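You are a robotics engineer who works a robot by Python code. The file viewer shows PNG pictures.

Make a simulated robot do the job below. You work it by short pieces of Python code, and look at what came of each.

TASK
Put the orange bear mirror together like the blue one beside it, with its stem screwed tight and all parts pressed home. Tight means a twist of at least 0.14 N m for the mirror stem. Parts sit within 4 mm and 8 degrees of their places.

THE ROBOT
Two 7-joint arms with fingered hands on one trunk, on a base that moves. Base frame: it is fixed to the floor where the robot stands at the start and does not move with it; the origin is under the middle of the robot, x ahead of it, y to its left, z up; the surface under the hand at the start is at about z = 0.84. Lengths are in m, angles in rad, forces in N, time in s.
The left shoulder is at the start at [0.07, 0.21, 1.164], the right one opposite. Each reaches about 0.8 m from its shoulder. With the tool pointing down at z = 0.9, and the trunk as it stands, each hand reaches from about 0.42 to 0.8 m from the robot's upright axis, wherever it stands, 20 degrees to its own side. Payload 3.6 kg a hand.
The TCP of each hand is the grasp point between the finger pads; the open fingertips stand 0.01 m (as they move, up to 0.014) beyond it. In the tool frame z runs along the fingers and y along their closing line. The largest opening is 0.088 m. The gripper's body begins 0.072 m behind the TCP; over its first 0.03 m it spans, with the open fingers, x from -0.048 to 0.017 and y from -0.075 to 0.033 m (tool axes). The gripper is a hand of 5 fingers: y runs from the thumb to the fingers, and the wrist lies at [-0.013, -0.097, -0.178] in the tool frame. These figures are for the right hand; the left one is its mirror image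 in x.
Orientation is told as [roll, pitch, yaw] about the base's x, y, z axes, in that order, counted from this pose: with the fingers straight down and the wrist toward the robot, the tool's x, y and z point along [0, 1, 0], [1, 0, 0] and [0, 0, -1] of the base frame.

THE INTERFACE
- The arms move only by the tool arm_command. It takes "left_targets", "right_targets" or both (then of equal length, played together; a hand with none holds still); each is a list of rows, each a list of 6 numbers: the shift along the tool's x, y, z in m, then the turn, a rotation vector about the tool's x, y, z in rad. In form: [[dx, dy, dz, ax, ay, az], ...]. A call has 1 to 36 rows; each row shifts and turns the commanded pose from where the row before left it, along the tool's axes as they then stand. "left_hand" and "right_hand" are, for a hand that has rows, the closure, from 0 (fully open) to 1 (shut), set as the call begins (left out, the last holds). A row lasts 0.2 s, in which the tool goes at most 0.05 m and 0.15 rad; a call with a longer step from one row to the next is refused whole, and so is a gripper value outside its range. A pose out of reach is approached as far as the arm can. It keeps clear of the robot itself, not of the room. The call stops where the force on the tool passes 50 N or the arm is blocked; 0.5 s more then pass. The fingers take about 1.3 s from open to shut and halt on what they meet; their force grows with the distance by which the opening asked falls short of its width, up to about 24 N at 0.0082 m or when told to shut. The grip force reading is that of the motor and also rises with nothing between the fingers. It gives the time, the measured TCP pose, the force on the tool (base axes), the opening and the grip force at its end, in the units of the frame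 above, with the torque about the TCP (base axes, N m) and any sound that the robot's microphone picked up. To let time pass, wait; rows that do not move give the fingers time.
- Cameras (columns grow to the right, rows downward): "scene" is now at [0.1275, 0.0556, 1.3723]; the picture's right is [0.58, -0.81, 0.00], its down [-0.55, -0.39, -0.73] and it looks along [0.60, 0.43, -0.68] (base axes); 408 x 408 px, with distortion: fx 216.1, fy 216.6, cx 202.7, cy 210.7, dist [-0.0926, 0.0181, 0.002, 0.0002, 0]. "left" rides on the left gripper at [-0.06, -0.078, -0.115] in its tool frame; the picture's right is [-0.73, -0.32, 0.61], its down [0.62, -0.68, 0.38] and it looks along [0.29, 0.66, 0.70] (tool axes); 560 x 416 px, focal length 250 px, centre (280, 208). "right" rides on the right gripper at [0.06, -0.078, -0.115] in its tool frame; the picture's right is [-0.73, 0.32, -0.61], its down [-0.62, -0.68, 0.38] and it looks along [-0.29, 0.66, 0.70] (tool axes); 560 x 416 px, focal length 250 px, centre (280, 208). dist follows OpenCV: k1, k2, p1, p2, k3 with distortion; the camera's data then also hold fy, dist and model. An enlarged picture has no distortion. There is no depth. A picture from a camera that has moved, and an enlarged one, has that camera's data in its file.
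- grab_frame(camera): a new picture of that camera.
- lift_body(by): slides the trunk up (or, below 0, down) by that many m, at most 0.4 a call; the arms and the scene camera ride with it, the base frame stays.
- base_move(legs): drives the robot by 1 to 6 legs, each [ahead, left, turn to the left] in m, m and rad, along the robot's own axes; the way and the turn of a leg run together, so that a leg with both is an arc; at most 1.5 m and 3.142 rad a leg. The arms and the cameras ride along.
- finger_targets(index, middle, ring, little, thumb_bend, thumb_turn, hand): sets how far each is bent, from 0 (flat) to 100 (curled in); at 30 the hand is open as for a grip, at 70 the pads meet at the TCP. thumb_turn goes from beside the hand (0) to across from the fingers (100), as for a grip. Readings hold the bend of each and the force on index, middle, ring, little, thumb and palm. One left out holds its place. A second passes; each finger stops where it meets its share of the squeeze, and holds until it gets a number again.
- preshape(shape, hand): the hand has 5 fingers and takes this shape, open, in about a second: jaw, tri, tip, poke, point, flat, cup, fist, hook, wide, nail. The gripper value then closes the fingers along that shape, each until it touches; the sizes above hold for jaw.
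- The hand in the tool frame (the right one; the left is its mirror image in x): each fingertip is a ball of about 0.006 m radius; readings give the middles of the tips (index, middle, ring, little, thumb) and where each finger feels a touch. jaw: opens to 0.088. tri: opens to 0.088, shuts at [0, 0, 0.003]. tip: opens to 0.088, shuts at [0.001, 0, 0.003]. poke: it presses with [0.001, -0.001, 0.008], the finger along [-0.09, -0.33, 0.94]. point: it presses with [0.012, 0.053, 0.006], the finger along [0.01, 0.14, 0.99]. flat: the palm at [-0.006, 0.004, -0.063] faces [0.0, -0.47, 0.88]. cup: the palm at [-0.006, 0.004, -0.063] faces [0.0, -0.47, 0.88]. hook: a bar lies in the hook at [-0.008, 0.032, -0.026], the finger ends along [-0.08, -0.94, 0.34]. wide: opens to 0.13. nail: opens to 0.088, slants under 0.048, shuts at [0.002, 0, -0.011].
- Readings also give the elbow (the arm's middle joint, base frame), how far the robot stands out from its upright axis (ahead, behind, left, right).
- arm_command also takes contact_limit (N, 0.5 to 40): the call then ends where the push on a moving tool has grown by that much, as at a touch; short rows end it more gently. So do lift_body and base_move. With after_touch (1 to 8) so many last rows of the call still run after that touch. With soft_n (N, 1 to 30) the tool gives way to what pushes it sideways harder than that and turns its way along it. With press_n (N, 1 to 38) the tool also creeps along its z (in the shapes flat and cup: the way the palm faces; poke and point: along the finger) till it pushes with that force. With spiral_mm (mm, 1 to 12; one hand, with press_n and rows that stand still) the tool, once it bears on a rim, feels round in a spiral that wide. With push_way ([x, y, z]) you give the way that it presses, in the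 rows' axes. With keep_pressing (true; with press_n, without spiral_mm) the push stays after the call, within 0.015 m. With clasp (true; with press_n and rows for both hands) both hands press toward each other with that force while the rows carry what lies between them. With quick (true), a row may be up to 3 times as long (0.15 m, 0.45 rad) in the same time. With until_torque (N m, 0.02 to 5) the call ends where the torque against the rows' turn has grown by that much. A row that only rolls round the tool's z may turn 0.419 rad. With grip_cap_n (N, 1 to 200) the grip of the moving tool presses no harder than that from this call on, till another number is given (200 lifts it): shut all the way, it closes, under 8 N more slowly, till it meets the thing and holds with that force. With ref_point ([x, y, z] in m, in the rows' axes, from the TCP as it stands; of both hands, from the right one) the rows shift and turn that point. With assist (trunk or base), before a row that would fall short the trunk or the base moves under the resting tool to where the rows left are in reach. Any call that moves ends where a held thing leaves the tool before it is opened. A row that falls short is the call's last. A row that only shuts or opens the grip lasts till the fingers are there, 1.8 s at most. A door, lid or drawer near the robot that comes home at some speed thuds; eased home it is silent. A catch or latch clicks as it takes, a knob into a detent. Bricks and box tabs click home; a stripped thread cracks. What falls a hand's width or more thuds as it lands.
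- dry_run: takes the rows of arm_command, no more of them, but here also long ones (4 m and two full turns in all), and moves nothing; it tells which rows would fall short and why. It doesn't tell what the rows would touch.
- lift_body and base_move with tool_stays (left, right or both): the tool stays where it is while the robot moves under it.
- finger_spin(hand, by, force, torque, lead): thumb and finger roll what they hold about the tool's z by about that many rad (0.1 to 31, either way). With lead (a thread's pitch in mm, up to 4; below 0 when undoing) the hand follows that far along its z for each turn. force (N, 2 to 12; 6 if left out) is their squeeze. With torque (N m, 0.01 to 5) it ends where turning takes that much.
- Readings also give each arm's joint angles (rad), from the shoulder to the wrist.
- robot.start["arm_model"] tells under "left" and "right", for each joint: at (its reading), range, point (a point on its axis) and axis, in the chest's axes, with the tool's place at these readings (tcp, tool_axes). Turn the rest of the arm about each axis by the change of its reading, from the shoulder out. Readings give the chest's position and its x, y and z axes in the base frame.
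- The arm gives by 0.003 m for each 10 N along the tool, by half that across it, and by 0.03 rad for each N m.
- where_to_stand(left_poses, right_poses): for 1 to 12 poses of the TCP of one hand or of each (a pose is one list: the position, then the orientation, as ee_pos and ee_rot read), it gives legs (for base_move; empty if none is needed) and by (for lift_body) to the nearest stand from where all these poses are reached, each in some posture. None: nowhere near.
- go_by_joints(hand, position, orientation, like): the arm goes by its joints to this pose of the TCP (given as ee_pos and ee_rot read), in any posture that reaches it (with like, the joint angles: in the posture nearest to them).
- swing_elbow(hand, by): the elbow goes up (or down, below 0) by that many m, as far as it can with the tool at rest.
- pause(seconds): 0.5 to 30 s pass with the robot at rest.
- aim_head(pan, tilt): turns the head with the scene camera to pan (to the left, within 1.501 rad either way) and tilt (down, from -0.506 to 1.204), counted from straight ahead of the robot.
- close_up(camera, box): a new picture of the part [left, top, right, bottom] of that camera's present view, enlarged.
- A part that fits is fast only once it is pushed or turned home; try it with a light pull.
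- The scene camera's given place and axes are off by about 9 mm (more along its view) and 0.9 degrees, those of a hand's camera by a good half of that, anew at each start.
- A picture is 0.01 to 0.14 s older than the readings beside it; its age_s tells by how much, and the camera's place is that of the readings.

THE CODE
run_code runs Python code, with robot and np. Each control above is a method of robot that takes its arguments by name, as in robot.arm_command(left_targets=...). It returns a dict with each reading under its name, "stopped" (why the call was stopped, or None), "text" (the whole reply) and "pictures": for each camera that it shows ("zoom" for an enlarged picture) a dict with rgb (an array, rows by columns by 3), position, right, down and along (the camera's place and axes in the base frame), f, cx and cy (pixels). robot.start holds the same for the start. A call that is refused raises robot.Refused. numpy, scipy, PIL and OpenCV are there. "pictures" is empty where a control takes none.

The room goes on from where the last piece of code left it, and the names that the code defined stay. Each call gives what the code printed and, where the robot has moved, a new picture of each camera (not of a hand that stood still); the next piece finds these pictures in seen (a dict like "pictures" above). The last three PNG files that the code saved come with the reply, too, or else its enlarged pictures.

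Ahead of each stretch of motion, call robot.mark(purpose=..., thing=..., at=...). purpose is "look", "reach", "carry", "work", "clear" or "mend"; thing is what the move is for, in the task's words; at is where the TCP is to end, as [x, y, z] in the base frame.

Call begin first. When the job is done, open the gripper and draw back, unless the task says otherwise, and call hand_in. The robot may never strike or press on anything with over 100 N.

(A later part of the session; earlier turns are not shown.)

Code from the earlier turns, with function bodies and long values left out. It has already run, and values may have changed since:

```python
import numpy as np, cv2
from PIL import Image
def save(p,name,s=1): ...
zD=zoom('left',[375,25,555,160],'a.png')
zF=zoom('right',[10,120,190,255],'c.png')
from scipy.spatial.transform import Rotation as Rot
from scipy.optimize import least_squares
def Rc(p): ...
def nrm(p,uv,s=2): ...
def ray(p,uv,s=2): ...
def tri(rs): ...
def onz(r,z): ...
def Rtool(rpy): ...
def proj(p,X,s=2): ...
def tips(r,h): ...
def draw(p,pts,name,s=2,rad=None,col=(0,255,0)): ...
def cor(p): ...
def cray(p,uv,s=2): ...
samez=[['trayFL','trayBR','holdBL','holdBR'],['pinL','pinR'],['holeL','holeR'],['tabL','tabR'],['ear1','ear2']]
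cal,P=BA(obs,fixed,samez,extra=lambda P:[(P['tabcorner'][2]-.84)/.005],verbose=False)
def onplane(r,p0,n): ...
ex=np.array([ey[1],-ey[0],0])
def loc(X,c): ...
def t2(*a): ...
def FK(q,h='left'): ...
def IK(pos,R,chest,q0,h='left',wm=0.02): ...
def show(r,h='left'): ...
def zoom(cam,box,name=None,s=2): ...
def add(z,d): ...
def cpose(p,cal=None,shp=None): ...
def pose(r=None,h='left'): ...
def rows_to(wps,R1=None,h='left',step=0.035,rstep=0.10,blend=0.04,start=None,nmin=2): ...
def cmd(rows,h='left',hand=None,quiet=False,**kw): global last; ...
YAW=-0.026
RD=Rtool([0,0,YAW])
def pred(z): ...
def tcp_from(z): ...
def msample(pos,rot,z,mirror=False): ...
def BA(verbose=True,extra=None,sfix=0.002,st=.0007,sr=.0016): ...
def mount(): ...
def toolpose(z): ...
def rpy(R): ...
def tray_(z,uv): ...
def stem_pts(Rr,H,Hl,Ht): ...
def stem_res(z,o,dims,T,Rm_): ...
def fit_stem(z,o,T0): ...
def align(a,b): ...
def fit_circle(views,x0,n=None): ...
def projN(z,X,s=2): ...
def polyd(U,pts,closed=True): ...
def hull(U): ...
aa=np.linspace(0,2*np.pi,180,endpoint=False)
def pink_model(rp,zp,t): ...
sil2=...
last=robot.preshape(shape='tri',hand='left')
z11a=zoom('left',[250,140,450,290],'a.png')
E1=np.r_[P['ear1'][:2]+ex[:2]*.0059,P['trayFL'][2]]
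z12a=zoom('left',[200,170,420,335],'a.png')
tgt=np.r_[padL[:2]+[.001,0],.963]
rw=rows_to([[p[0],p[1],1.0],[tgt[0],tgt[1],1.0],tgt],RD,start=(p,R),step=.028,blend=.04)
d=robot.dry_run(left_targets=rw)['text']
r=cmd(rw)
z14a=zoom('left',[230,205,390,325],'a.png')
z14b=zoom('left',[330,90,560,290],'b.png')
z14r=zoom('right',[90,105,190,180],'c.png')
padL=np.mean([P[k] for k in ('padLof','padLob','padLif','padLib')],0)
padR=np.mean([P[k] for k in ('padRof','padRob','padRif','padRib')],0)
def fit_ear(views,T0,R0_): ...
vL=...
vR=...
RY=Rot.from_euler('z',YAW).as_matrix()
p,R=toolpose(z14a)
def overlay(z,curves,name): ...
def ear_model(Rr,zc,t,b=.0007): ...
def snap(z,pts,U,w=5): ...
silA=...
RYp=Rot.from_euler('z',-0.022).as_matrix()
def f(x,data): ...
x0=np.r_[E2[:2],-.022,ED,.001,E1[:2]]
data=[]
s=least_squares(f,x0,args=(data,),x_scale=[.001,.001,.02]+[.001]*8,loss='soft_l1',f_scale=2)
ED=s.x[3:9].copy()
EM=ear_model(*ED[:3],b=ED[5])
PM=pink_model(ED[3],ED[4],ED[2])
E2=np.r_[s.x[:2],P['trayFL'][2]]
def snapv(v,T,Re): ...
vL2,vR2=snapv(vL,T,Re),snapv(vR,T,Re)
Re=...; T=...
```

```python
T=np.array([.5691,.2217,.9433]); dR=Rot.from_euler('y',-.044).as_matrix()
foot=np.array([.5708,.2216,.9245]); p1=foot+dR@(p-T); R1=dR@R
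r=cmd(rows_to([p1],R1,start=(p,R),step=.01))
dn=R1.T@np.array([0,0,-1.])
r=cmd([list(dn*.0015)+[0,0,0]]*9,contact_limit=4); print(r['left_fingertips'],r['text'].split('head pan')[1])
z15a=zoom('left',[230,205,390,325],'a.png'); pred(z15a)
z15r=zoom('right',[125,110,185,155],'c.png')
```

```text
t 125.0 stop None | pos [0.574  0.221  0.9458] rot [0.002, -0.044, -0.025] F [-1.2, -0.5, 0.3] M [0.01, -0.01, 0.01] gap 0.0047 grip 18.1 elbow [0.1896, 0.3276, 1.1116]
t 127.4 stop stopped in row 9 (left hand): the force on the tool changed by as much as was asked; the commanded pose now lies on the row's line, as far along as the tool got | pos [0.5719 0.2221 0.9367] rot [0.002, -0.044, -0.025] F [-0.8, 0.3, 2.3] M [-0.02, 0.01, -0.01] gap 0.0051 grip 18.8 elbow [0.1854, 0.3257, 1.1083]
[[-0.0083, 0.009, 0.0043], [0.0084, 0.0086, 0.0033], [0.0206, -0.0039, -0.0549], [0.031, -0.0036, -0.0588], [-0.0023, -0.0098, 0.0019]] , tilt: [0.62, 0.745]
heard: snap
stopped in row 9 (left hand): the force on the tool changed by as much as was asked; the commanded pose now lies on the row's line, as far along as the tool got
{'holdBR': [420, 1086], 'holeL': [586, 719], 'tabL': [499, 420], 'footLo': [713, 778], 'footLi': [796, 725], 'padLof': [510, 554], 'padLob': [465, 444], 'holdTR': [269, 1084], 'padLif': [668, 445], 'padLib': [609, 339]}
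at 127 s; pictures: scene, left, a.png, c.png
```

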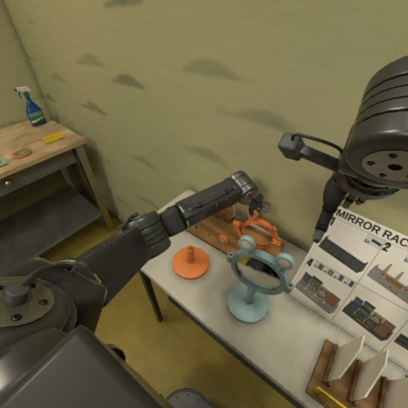

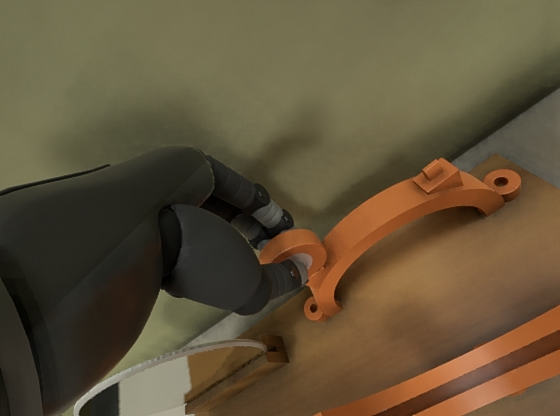

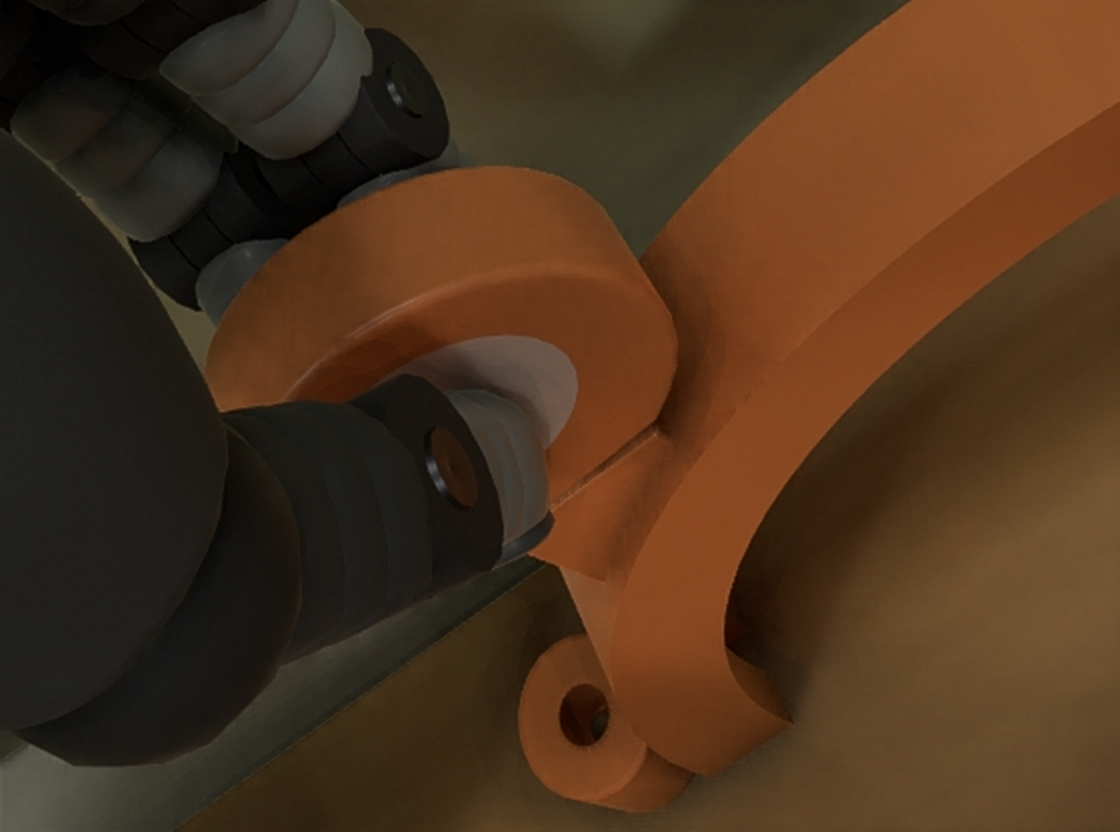

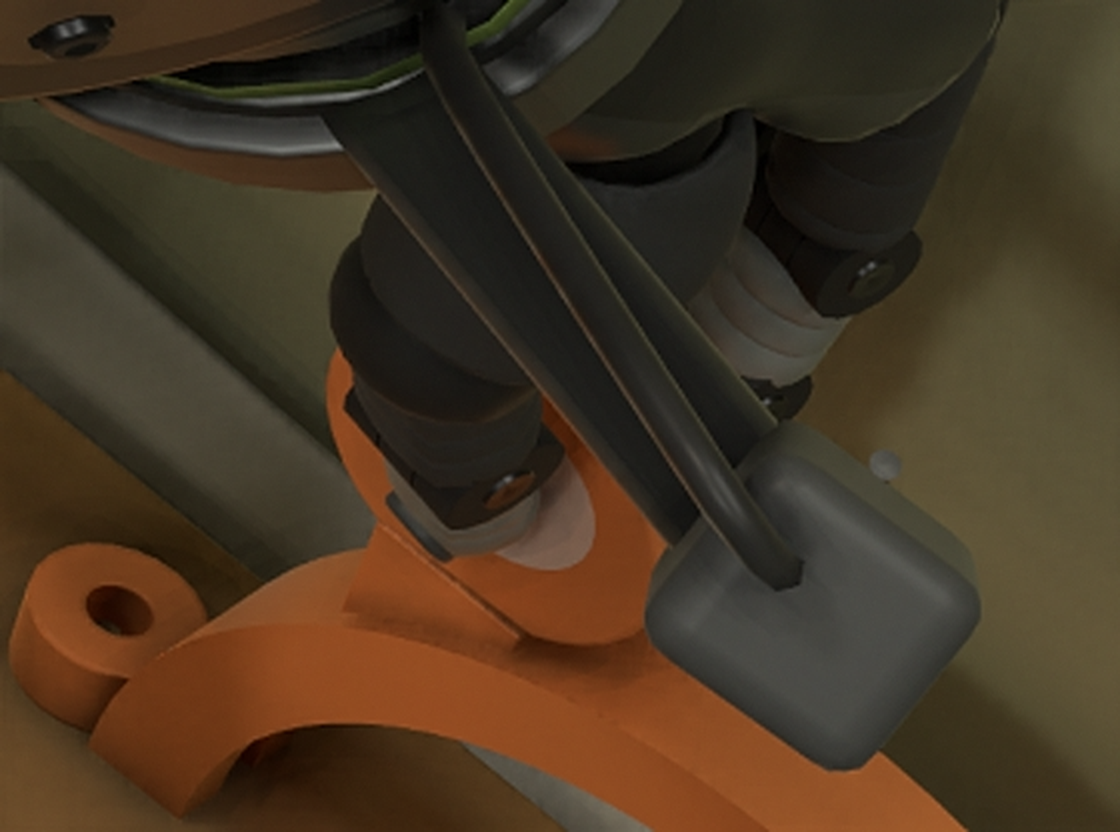

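```python
robot.mark(purpose='work',thing='ear',at=[0.572,0.222,0.934])
r=cmd([list(dn*.001)+[0,0,0]]*7,contact_limit=10); print(r['left_fingertips'],r['text'].split('head pan')[1])
z16a=zoom('left',[230,205,390,325],'a.png'); pred(z16a)
z16s=zoom('scene',[230,195,290,255],'b.png')
```

```text
t 129.8 stop stopped in row 7 (left hand): the force on the tool changed by as much as was asked; the commanded pose now lies on the row's line, as far along as the tool got | pos [0.5737 0.2216 0.9345] rot [0.002, -0.048, -0.023] F [-0.8, 0.9, 5.1] M [0.0, 0.02, 0.03] gap 0.0053 grip 18.0 elbow [0.1865, 0.3236, 1.1059]
[[-0.0083, 0.009, 0.0043], [0.009, 0.0068, 0.0032], [0.0206, -0.0039, -0.0549], [0.031, -0.0036, -0.0588], [0.0007, -0.0109, 0.0015]] , tilt: [0.62, 0.745]
stopped in row 7 (left hand): the force on the tool changed by as much as was asked; the commanded pose now lies on the row's line, as far along as the tool got
{'holdBR': [412, 1106], 'holeL': [580, 739], 'tabL': [491, 441], 'footLo': [707, 798], 'footLi': [791, 745], 'padLof': [501, 576], 'padLob': [457, 464], 'holdTR': [259, 1106], 'padLif': [661, 467], 'padLib': [603, 359]}
at 130 s; pictures: scene, a.png, b.png
```

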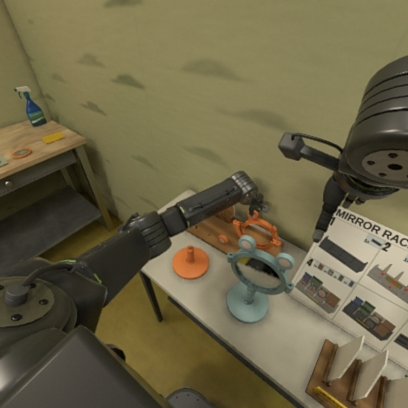

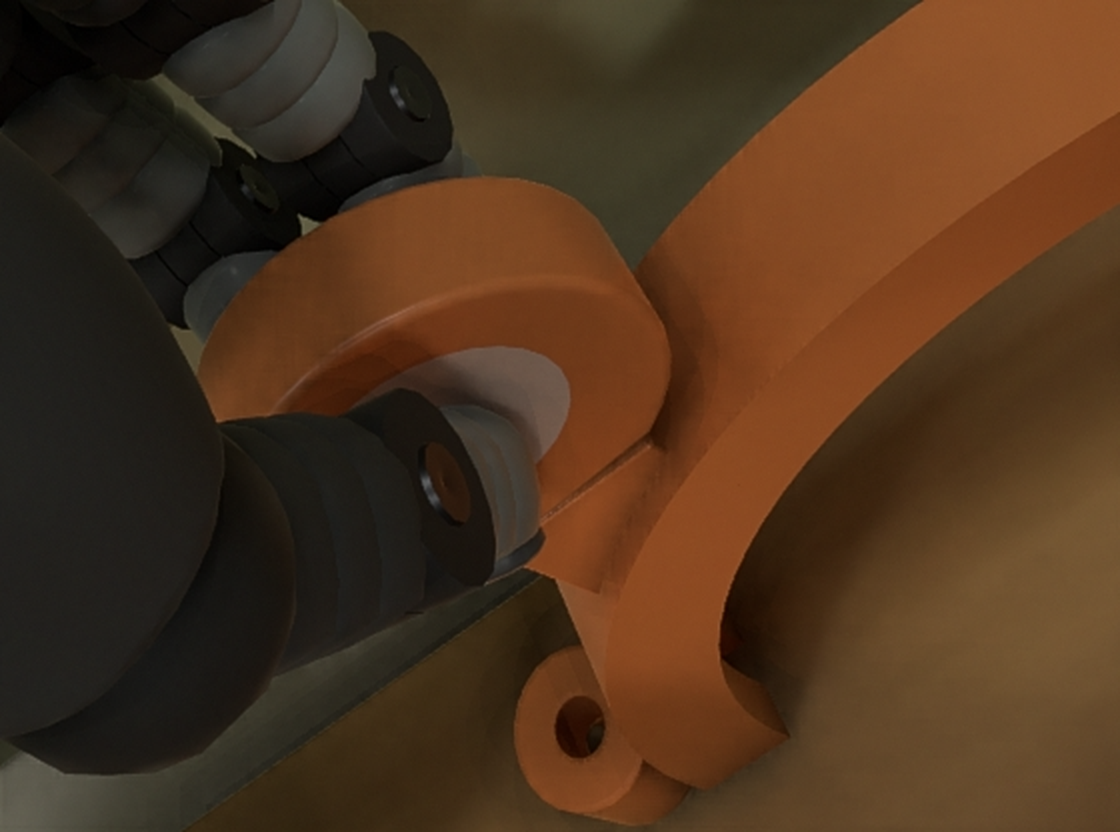

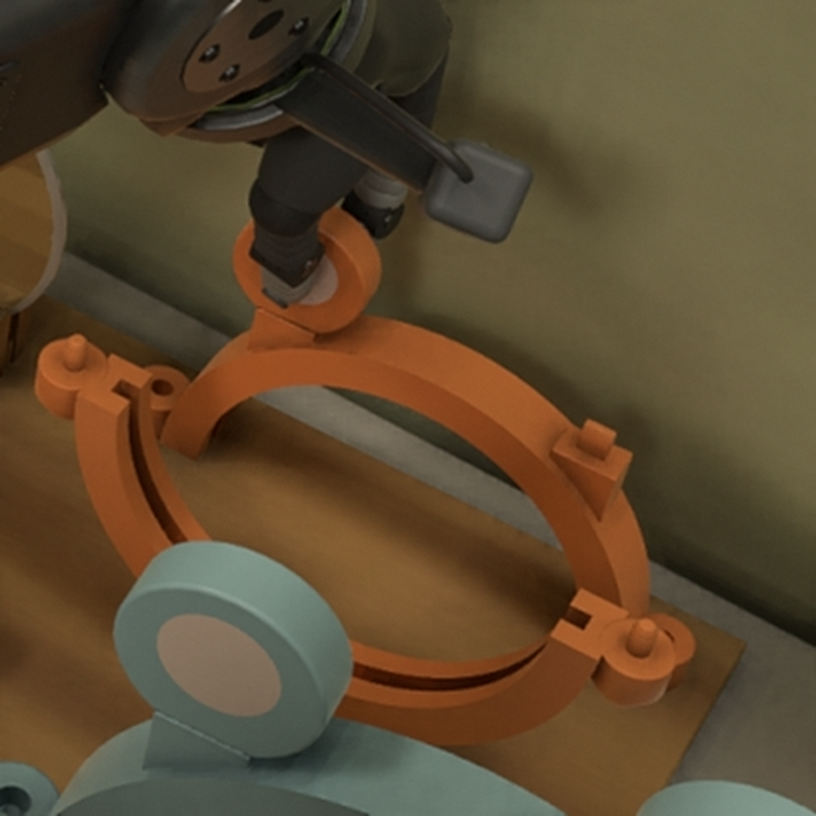

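```python
p,R=toolpose(z16a); p=(p+np.array(last['left_ee_pos']))/2; print(p,rpy(R))
robot.mark(purpose='clear',thing='ear',at=[0.572,0.222,1.0])
r=cmd([[0]*6],hand=0.66,quiet=True); print(r['left_finger_gap'],r['left_ft_force'])
RE=Rtool([-.26,0,-.022]); zt=RE[:,2]
g2=E2+[0,0,.0185]-zt*.003
robot.mark(purpose='reach',thing='ear',at=[float(v) for v in g2])
rw=rows_to([[p[0],p[1],1.005],g2-zt*.135,g2],RE,start=(p,R),step=.028,blend=.04)
d=robot.dry_run(left_targets=rw)['text']; print(len(rw),d)
assert d.startswith('every')
r=cmd(rw); print(r['left_fingertips'])
z17a=zoom('left',[200,170,420,335],'a.png'); pred(z17a)
z17b=zoom('left',[250,20,520,220],'b.png'); pred(z17b)
z17r=zoom('right',[100,100,210,185],'c.png'); pred(z17r)
```

```text
[0.5736 0.2215 0.9344] [ 0.0028 -0.0453 -0.0225]
0.0281 [0.0, 0.6, 0.1]
16 every row is in reach
left fingertips at the last pose, as now bent (base frame): [[0.477, 0.263, 0.867], [0.477, 0.278, 0.864], [0.452, 0.305, 0.909], [0.451, 0.316, 0.912], [0.434, 0.272, 0.866]]
t 136.2 stop None | pos [0.4552 0.2722 0.869 ] rot [-0.259, -0.001, -0.029] F [0.6, -0.1, -0.4] M [0.01, 0.01, -0.01] gap 0.0281 grip 0.1 elbow [0.0744, 0.4124, 1.0655]
[[-0.0083, 0.0209, 0.0042], [0.0072, 0.0208, 0.003], [0.0209, -0.0056, -0.0472], [0.0304, -0.0064, -0.0522], [-0.0002, -0.0213, 0.0034]]
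{'holdBR': [143, 120], 'ear1': [1, 721], 'ear2': [451, 463], 'holdTR': [48, 21]}
{'ear2': [159, 1005], 'holeL': [29, 524], 'holeR': [672, 117], 'tabL': [25, 157], 'trayBR': [675, 98], 'footLo': [90, 569], 'footLi': [137, 540], 'padLof': [17, 251], 'padLob': [1, 229], 'lowLif': [88, 294], 'lowLib': [41, 238], 'padLif': [106, 194], 'padLib': [83, 175], 'footRi': [622, 237], 'footRo': [675, 203]}
{'holdBR': [53, 345], 'pinL': [118, 371], 'pinR': [850, 955], 'holeL': [324, 417], 'holeR': [904, 887], 'tabL': [525, 362], 'tabR': [875, 657], 'trayBR': [1005, 898], 'footLo': [308, 489], 'footLi': [356, 527], 'padLof': [458, 372], 'padLob': [498, 345], 'holdTR': [69, 264], 'lowLif': [164, 500], 'lowLib': [243, 449], 'padLif': [532, 436], 'padLib': [570, 406], 'padRif': [812, 669], 'padRib': [847, 638], 'padRof': [879, 724], 'padRob': [912, 694], 'footRi': [800, 882], 'footRo': [845, 916]}
at 136 s; pictures: scene, left, a.png, b.png, c.png
```

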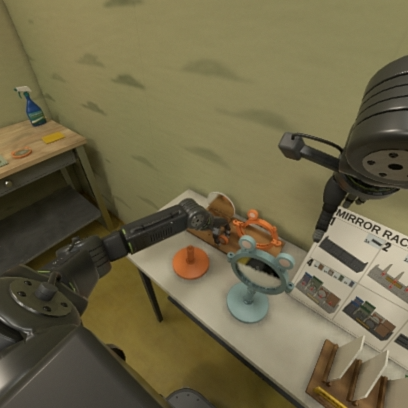

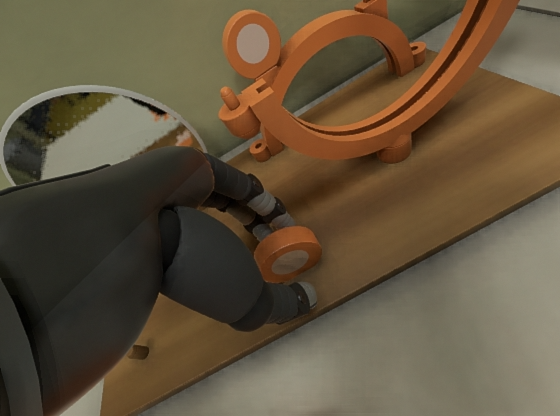

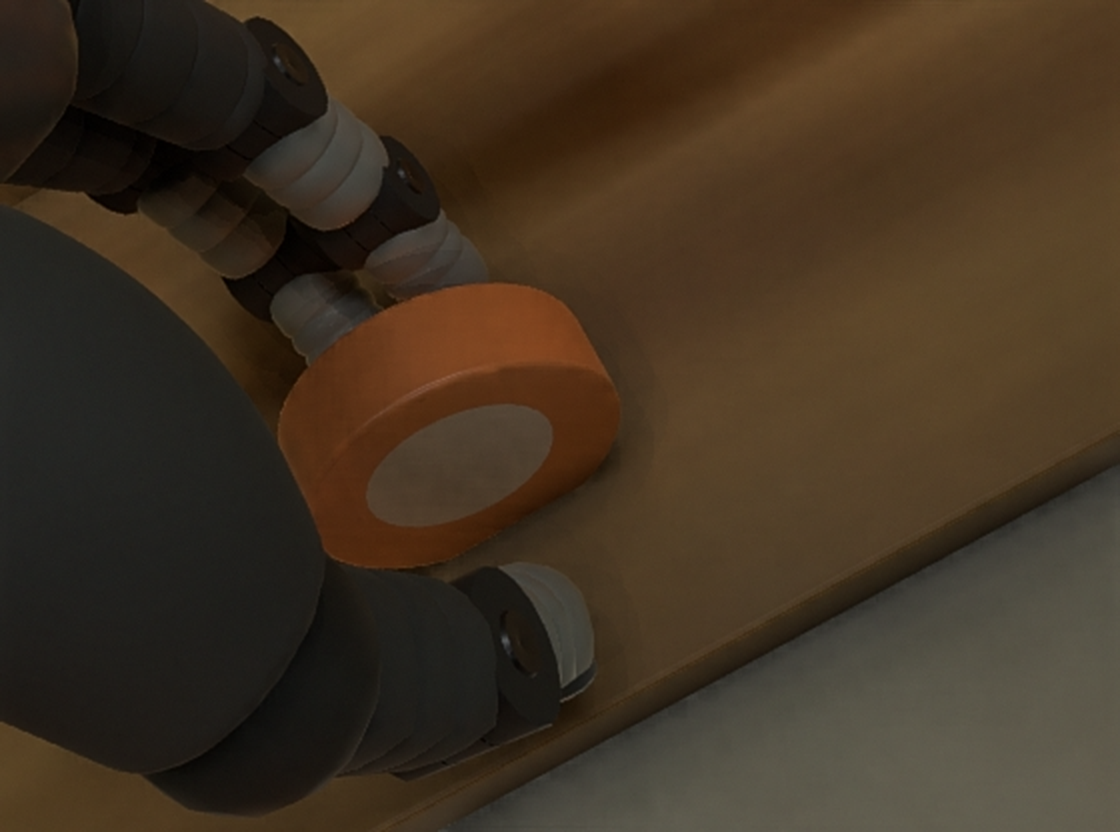

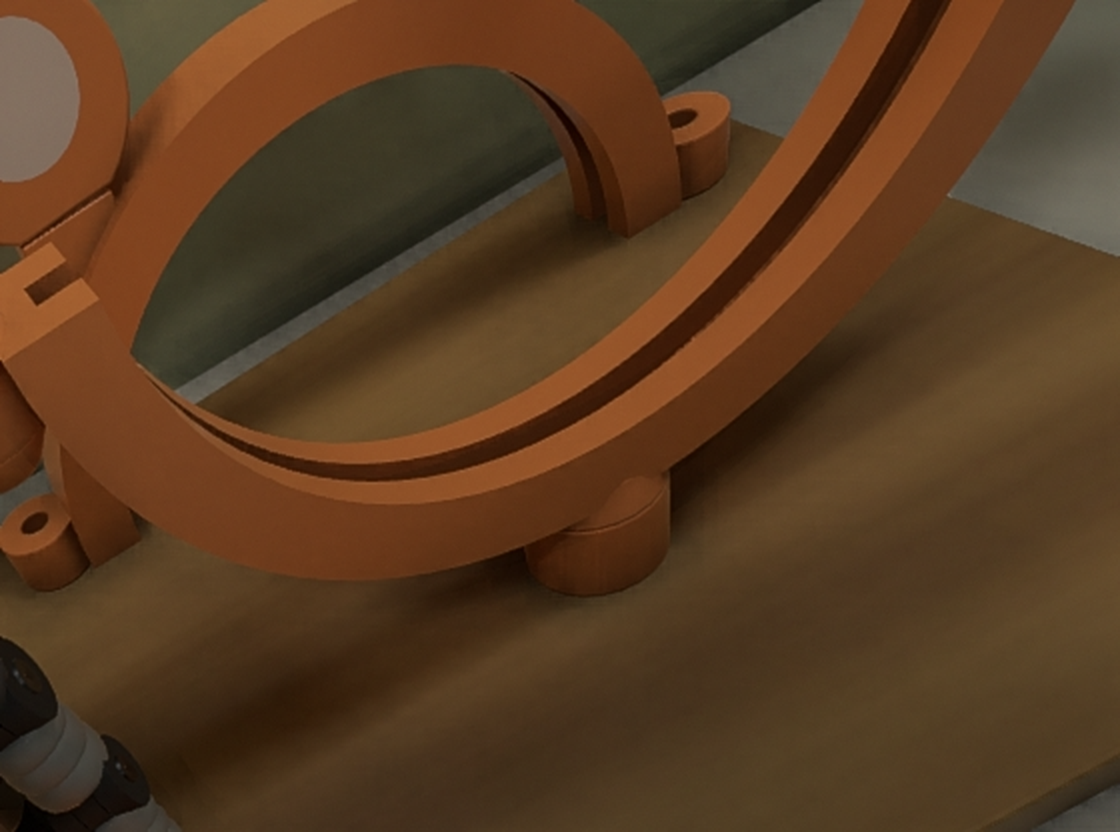

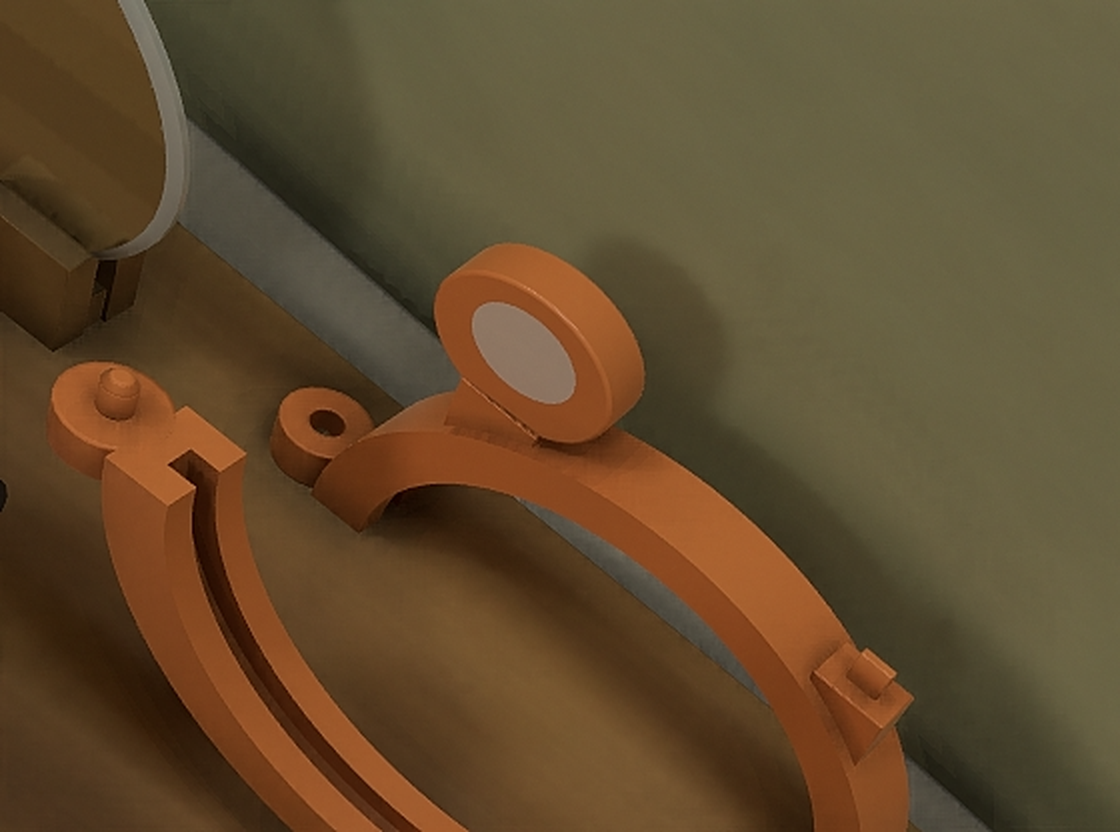

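```python
add(z17a,{'ear2':(460,465)}); add(z17b,{'holeL':(35,524),'holeR':(680,119),'lowLif':(98,298),'lowLib':(51,243),'footLo':(94,568),'footLi':(141,539),'footRi':(628,237),'footRo':(682,203),'padLif':(112,194)})
BA(verbose=['ear2'])
p,R=toolpose(z17a); c2=np.r_[P['ear2'][:2]+ex[:2]*.0060,P['ear2'][2]]; d=R.T@(c2-p); print(p,rpy(R),'ear centre in tool',d)
sh=d-np.array([0,-.001,.0035]); print(sh)
r=cmd([list(sh)+[0,0,0],[0]*6],quiet=True)
r=cmd([[0]*6],hand=1.0,grip_cap_n=18); print(r['left_fingertips'],r['left_touch'],r['left_finger forces'],r.get('left_mean force'))
p=p+R@sh
z18a=zoom('left',[230,205,390,325],'a.png')
```

```text
res trayFL ('left', 2) [0.8749 0.2117]
  res holdBR ('scene', 0) [-1.2725  0.4187]
left [-0.0021  0.0006  0.0089  0.003  -0.0021 -0.0008] [0.0004 0.0005 0.0012 0.0018 0.0017 0.0018]
('scene', 6) (('left', 24), array([-0.7, -0.3, -0.1, -1. , -0.9, -0.8]))
ear2 [0.451  0.2705 0.8686] [0.0009 0.0005 0.0011]
[0.454  0.2716 0.8691] [-0.2583 -0.0012 -0.027 ] ear centre in tool [-0.001   0.0031  0.0008]
[-0.001   0.0041 -0.0027]
t 138.3 stop None | pos [0.4606 0.272  0.8724] rot [-0.259, -0.003, -0.027] F [0.0, -0.5, 0.0] M [0.0, 0.0, -0.02] gap 0.0046 grip 18.1 elbow [0.0813, 0.4066, 1.0687]
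[[-0.0079, 0.0056, 0.0044], [0.0067, 0.0084, 0.0024], [0.0209, -0.0059, -0.0488], [0.0293, -0.0062, -0.0534], [0.0007, -0.0121, 0.0027]] [[-0.0077, 0.0034, 0.004], [0.0085, 0.0051, 0.003], None, None, [-0.0001, -0.0075, 0.0025]] [9.0, 7.9, 0.0, 0.1, 17.0, 0.0] [0.0, 0.17, 0.44]
at 138 s; pictures: scene, left, a.png
```

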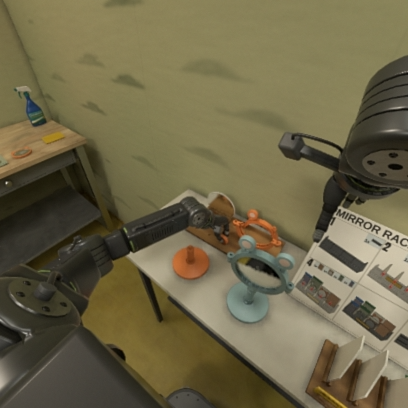

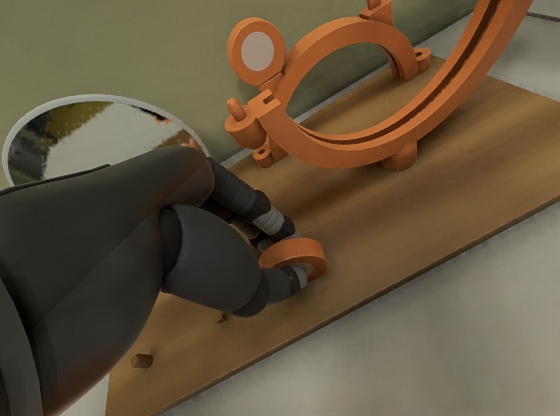

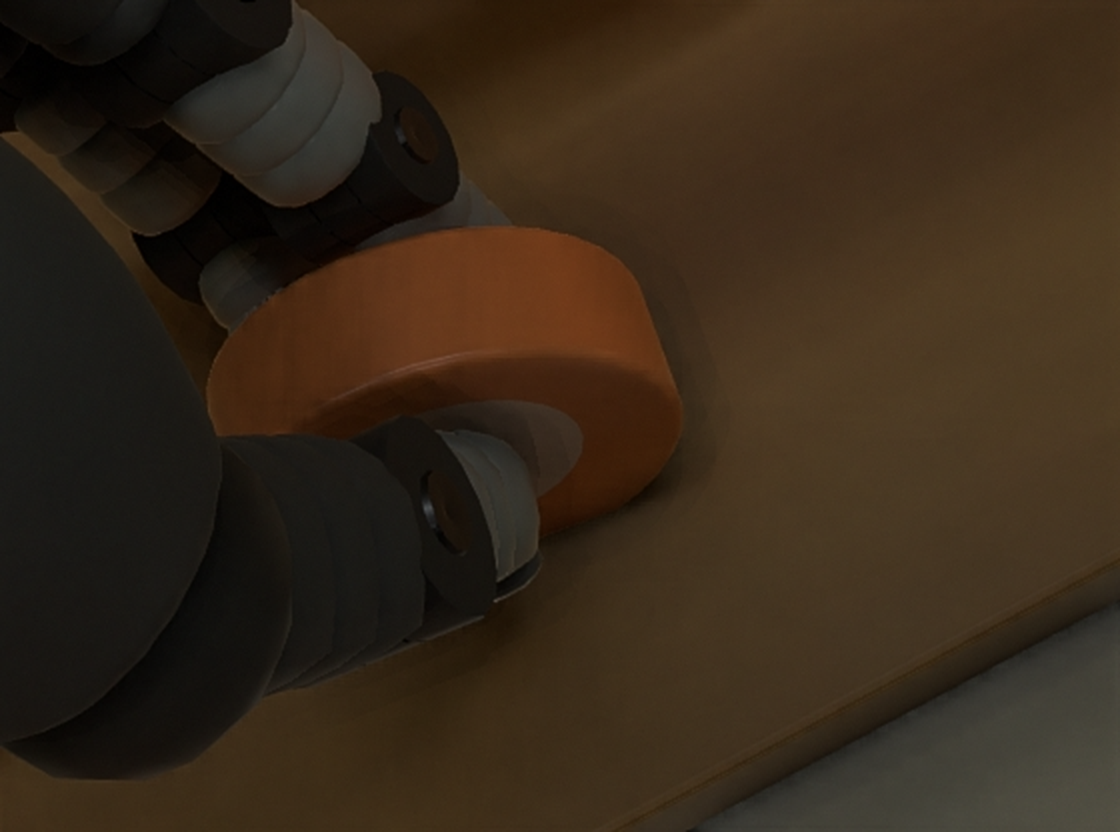

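```python
robot.mark(purpose='carry',thing='ear',at=[0.570,0.137,0.935])
tgt=np.r_[padR[:2]+[.002,.001],.958]
rw=rows_to([p+[0,0,.03],[p[0]-.003,p[1]+.022,1.01],[tgt[0],tgt[1],1.01],tgt],RE,start=(p,R),step=.028,blend=.04)
d=robot.dry_run(left_targets=rw)['text']; print(len(rw),d)
assert d.startswith('every')
r=cmd(rw); print(r['left_fingertips'],r['left_touch'])
z19a=zoom('left',[230,205,390,325],'a.png'); pred(z19a)
z19b=zoom('left',[200,180,480,390],'b.png'); pred(z19b)
z19r=zoom('right',[130,125,210,185],'c.png'); pred(z19r)
```

```text
18 every row is in reach
left fingertips at the last pose, as now bent (base frame): [[0.579, 0.129, 0.957], [0.581, 0.144, 0.954], [0.568, 0.171, 1.0], [0.568, 0.181, 1.003], [0.561, 0.138, 0.955]]
t 142.4 stop None | pos [0.5725 0.1362 0.9588] rot [-0.264, 0.0, -0.026] F [0.2, 0.2, 0.5] M [0.04, 0.02, 0.01] gap 0.0029 grip 17.5 elbow [0.1979, 0.2946, 1.1035]
[[-0.0063, 0.0067, 0.0038], [0.0067, 0.0084, 0.0024], [0.0208, -0.0031, -0.0551], [0.0313, -0.0054, -0.0587], [0.0006, -0.0108, 0.0025]] [[-0.0051, 0.004, 0.0033], [0.0069, 0.0052, 0.0036], None, None, [0.001, -0.0078, 0.0027]]
{'holeR': [956, 550], 'tabR': [557, 527], 'trayBR': [992, 356], 'padRif': [539, 647], 'padRib': [494, 538], 'padRof': [692, 563], 'padRob': [643, 460], 'footRi': [878, 712], 'footRo': [966, 662]}
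{'pinR': [1027, 814], 'holeL': [62, 737], 'holeR': [667, 414], 'tabL': [13, 633], 'tabR': [440, 401], 'trayBR': [688, 303], 'footLo': [122, 770], 'footLi': [166, 747], 'padLof': [10, 693], 'padLob': [4, 627], 'padLif': [93, 650], 'padLib': [81, 586], 'padRif': [429, 469], 'padRib': [403, 407], 'padRof': [517, 421], 'padRob': [489, 362], 'footRi': [623, 506], 'footRo': [673, 478]}
{'pinR': [751, 1009], 'holeL': [7, 250], 'holeR': [828, 913], 'tabL': [292, 172], 'tabR': [787, 588], 'trayBR': [971, 929], 'footLi': [54, 405], 'padLof': [197, 186], 'padLob': [254, 148], 'padLif': [301, 276], 'padLib': [355, 235], 'padRif': [697, 605], 'padRib': [747, 561], 'padRof': [792, 682], 'padRob': [839, 640], 'footRi': [681, 905], 'footRo': [744, 954]}
at 142 s; pictures: scene, left, a.png, b.png, c.png
```

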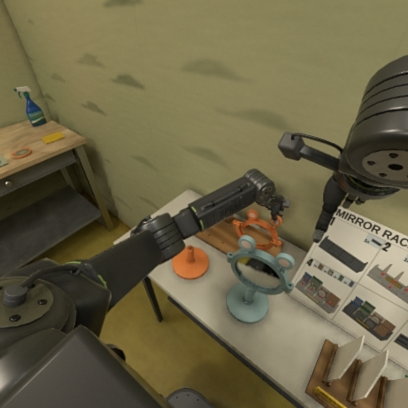

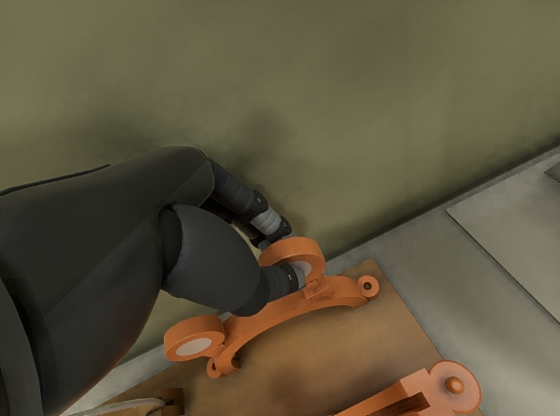

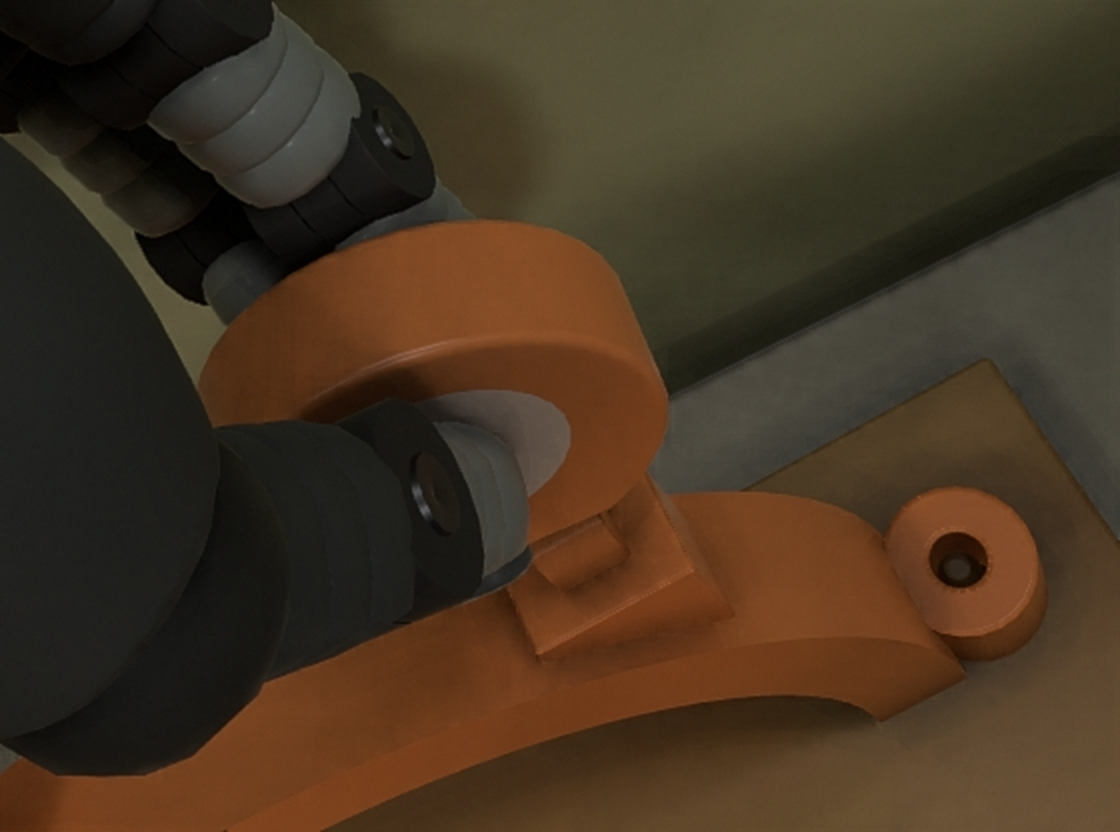

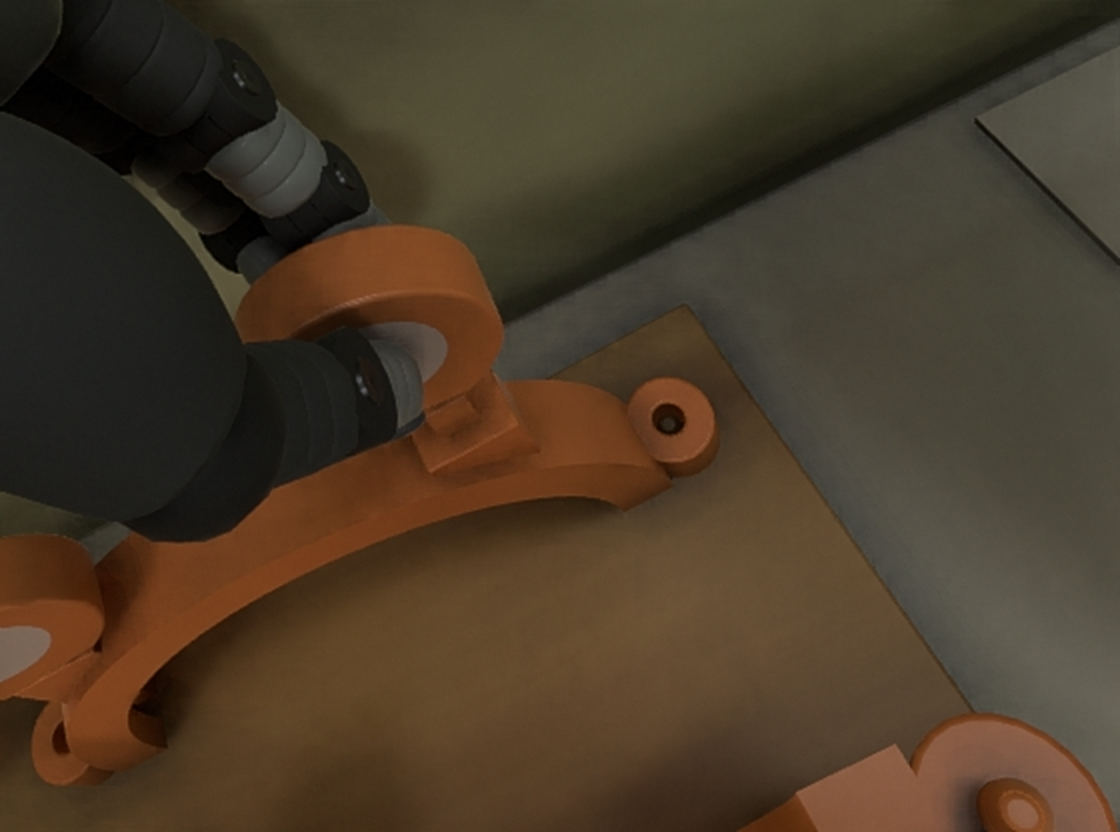

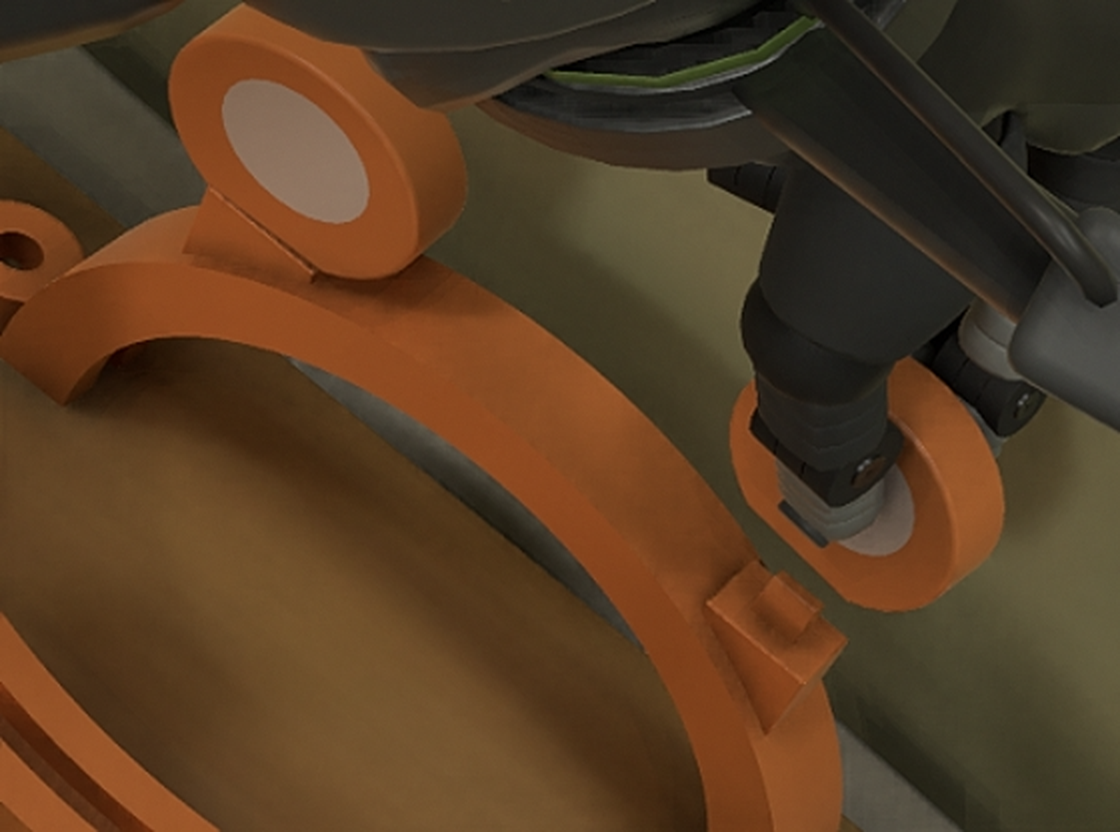

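```python
add(z19a,{'holeR':(958,560),'trayBR':(987,359),'padRif':(538,657),'padRof':(695,570),'footRi':(882,722),'footRo':(967,675)})
add(z19b,{'footLi':(167,748),'pinR':(1020,812)})
add(z19r,{'holeL':(19,250),'footLi':(65,405),'padLof':(210,186),'padLif':(315,276),'padRif':(707,603),'padRib':(757,560),'padRof':(803,684),'padRob':(847,641)})
BA(verbose=['padRof','padRob','padRif','padRib'])
padR=np.mean([P[k] for k in ('padRof','padRob','padRif','padRib')],0); print(padR,P['tabR'])
p,R=toolpose(z19a); print(p,rpy(R))
vL=(z19a,[(201,378),(215,340),(270,292),(340,252),(420,226),(490,220),(560,232),(600,255),(625,300),(660,380),(667,420),(650,465),(620,497),(575,520),(545,534)],[(425,402),(460,392),(500,390),(545,399),(570,430),(562,466),(537,490)])
vR=(z19r,[(750,385),(733,412),(731,440),(745,495),(775,532),(815,570),(850,600),(890,611),(930,603),(975,568),(1000,530),(1002,495),(990,450),(960,402),(925,367)],[(848,548),(875,555),(903,546),(915,515),(903,475)])
T,Re=fit_ear([vL,vR],p-[0,0,.022],RY)
vL2,vR2=snapv(vL,T,Re),snapv(vR,T,Re)
for vs in ([vL2],[vL2,vR2]):
    T,Re=fit_ear(vs,p-[0,0,.022],RY); print('in tool',R.T@(T-p),'at pinch',R.T@(T+Re[:,2]*.0185-p))
for z,n in ((z19a,'a.png'),(z19r,'b.png')): overlay(z,[hull(projN(z,T+EM@Re.T)),projN(z,T+PM@Re.T),projN(z,T+EM[:180]@Re.T)],n)
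```

```text
res trayFL ('left', 2) [0.8733 0.2098]
  res holdBR ('scene', 0) [-1.2719  0.4323]
  res trayBR ('left', 0) [-1.2595 -0.37  ]
  res footRi ('right', 0) [-0.3584  1.2447]
left [-0.0021  0.0006  0.0087  0.0026 -0.002  -0.0003] [0.0004 0.0004 0.0011 0.0017 0.0016 0.0016]
('scene', 6) (('left', 27), array([-0.1, -0.6, -0.6,  0.9, -0.5, -0.2]))
padRif [0.563  0.1444 0.9125] [0.001  0.0005 0.001 ]
padRib [0.5751 0.1439 0.9124] [0.001  0.0005 0.0011]
padRof [0.5627 0.1271 0.9126] [0.001  0.0005 0.0011]
padRob [0.5742 0.1267 0.9125] [0.001  0.0005 0.0011]
[0.5687 0.1355 0.9125] [0.5681 0.1361 0.9225]
[0.5709 0.137  0.9587] [-0.2633 -0.0016 -0.0237]
foot [0.5689 0.1372 0.9355] rpy [-0.0036  0.0391 -0.1008] rms 1.41 sd [0.0003 0.0006 0.0004 0.0348 0.006  0.0099]
foot [0.5687 0.1371 0.9355] rpy [-0.0122  0.0473 -0.1023] rms 0.72 sd [0.0004 0.0007 0.0006 0.0409 0.0076 0.0143]
in tool [ 0.0061 -0.0022  0.0224] at pinch [ 0.0014 -0.0013  0.0046]
foot [0.5687 0.1371 0.9355] rpy [-0.0101  0.0472 -0.103 ] rms 1.44 sd [0.0003 0.0005 0.0004 0.0325 0.0058 0.0093]
in tool [ 0.006  -0.0022  0.0224] at pinch [ 0.0013 -0.0013  0.0045]
at 142 s; pictures: a.png, b.png
```

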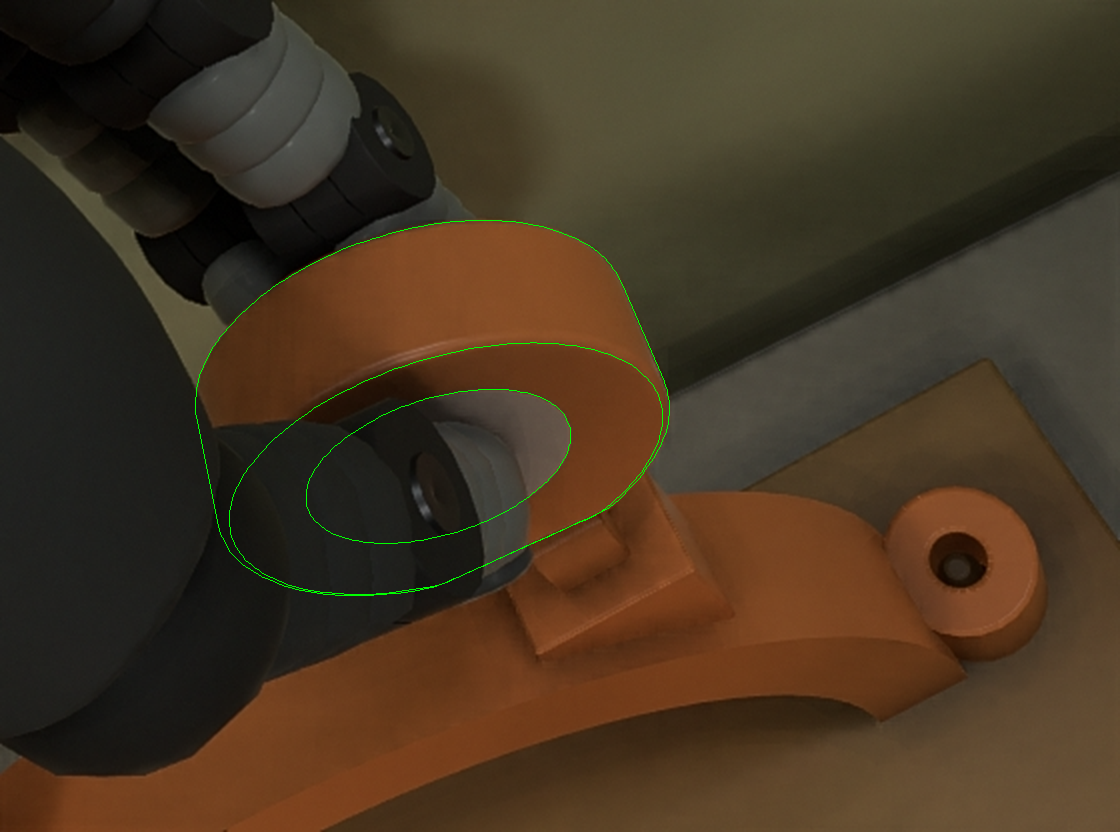

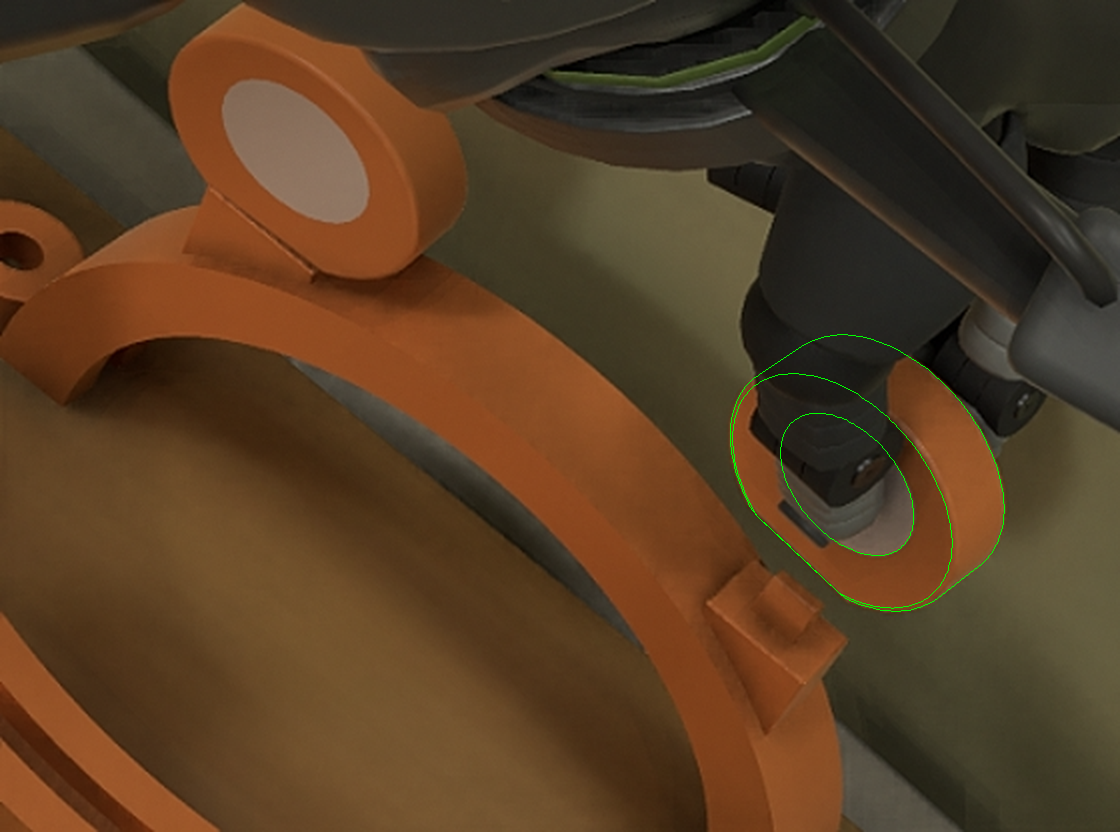

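```python
dR=Rot.from_euler('z',-.023).as_matrix()@Re.T
foot=np.array([.5684,.1357,.9245]); p1=foot+dR@(p-T); R1=dR@R
r=cmd(rows_to([p1],R1,start=(p,R),step=.008,rstep=.04))
dn=R1.T@np.array([0,0,-1.])
r=cmd([list(dn*.0015)+[0,0,0]]*10,contact_limit=5); print(r['left_fingertips'],r['text'].split('head pan')[1])
z20a=zoom('left',[230,205,390,325],'a.png'); pred(z20a)
z20r=zoom('right',[130,125,210,185],'c.png')
```

```text
t 143.5 stop None | pos [0.5708 0.1343 0.949 ] rot [-0.254, -0.048, 0.057] F [-0.2, 0.1, -0.5] M [-0.06, 0.0, 0.04] gap 0.0029 grip 18.1 elbow [0.192, 0.2962, 1.0942]
t 146.2 stop stopped in row 10 (left hand): the force on the tool changed by as much as was asked; the commanded pose now lies on the row's line, as far along as the tool got | pos [0.5733 0.1357 0.937 ] rot [-0.254, -0.048, 0.057] F [0.2, 1.1, 2.7] M [-0.01, 0.01, 0.01] gap 0.003 grip 17.9 elbow [0.194, 0.2993, 1.0939]
[[-0.0063, 0.0067, 0.0038], [0.0079, 0.0085, 0.0035], [0.0208, -0.0031, -0.0551], [0.0313, -0.0054, -0.0587], [0.0008, -0.0123, 0.0029]] , tilt: [0.62, 0.745]
heard: snap
stopped in row 10 (left hand): the force on the tool changed by as much as was asked; the commanded pose now lies on the row's line, as far along as the tool got
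{'holeR': [932, 559], 'tabR': [446, 481], 'trayBR': [997, 352], 'padRif': [423, 615], 'padRib': [392, 493], 'padRof': [599, 533], 'padRob': [559, 421], 'footRi': [839, 733], 'footRo': [939, 687]}
at 146 s; pictures: scene, left, a.png, c.png
```

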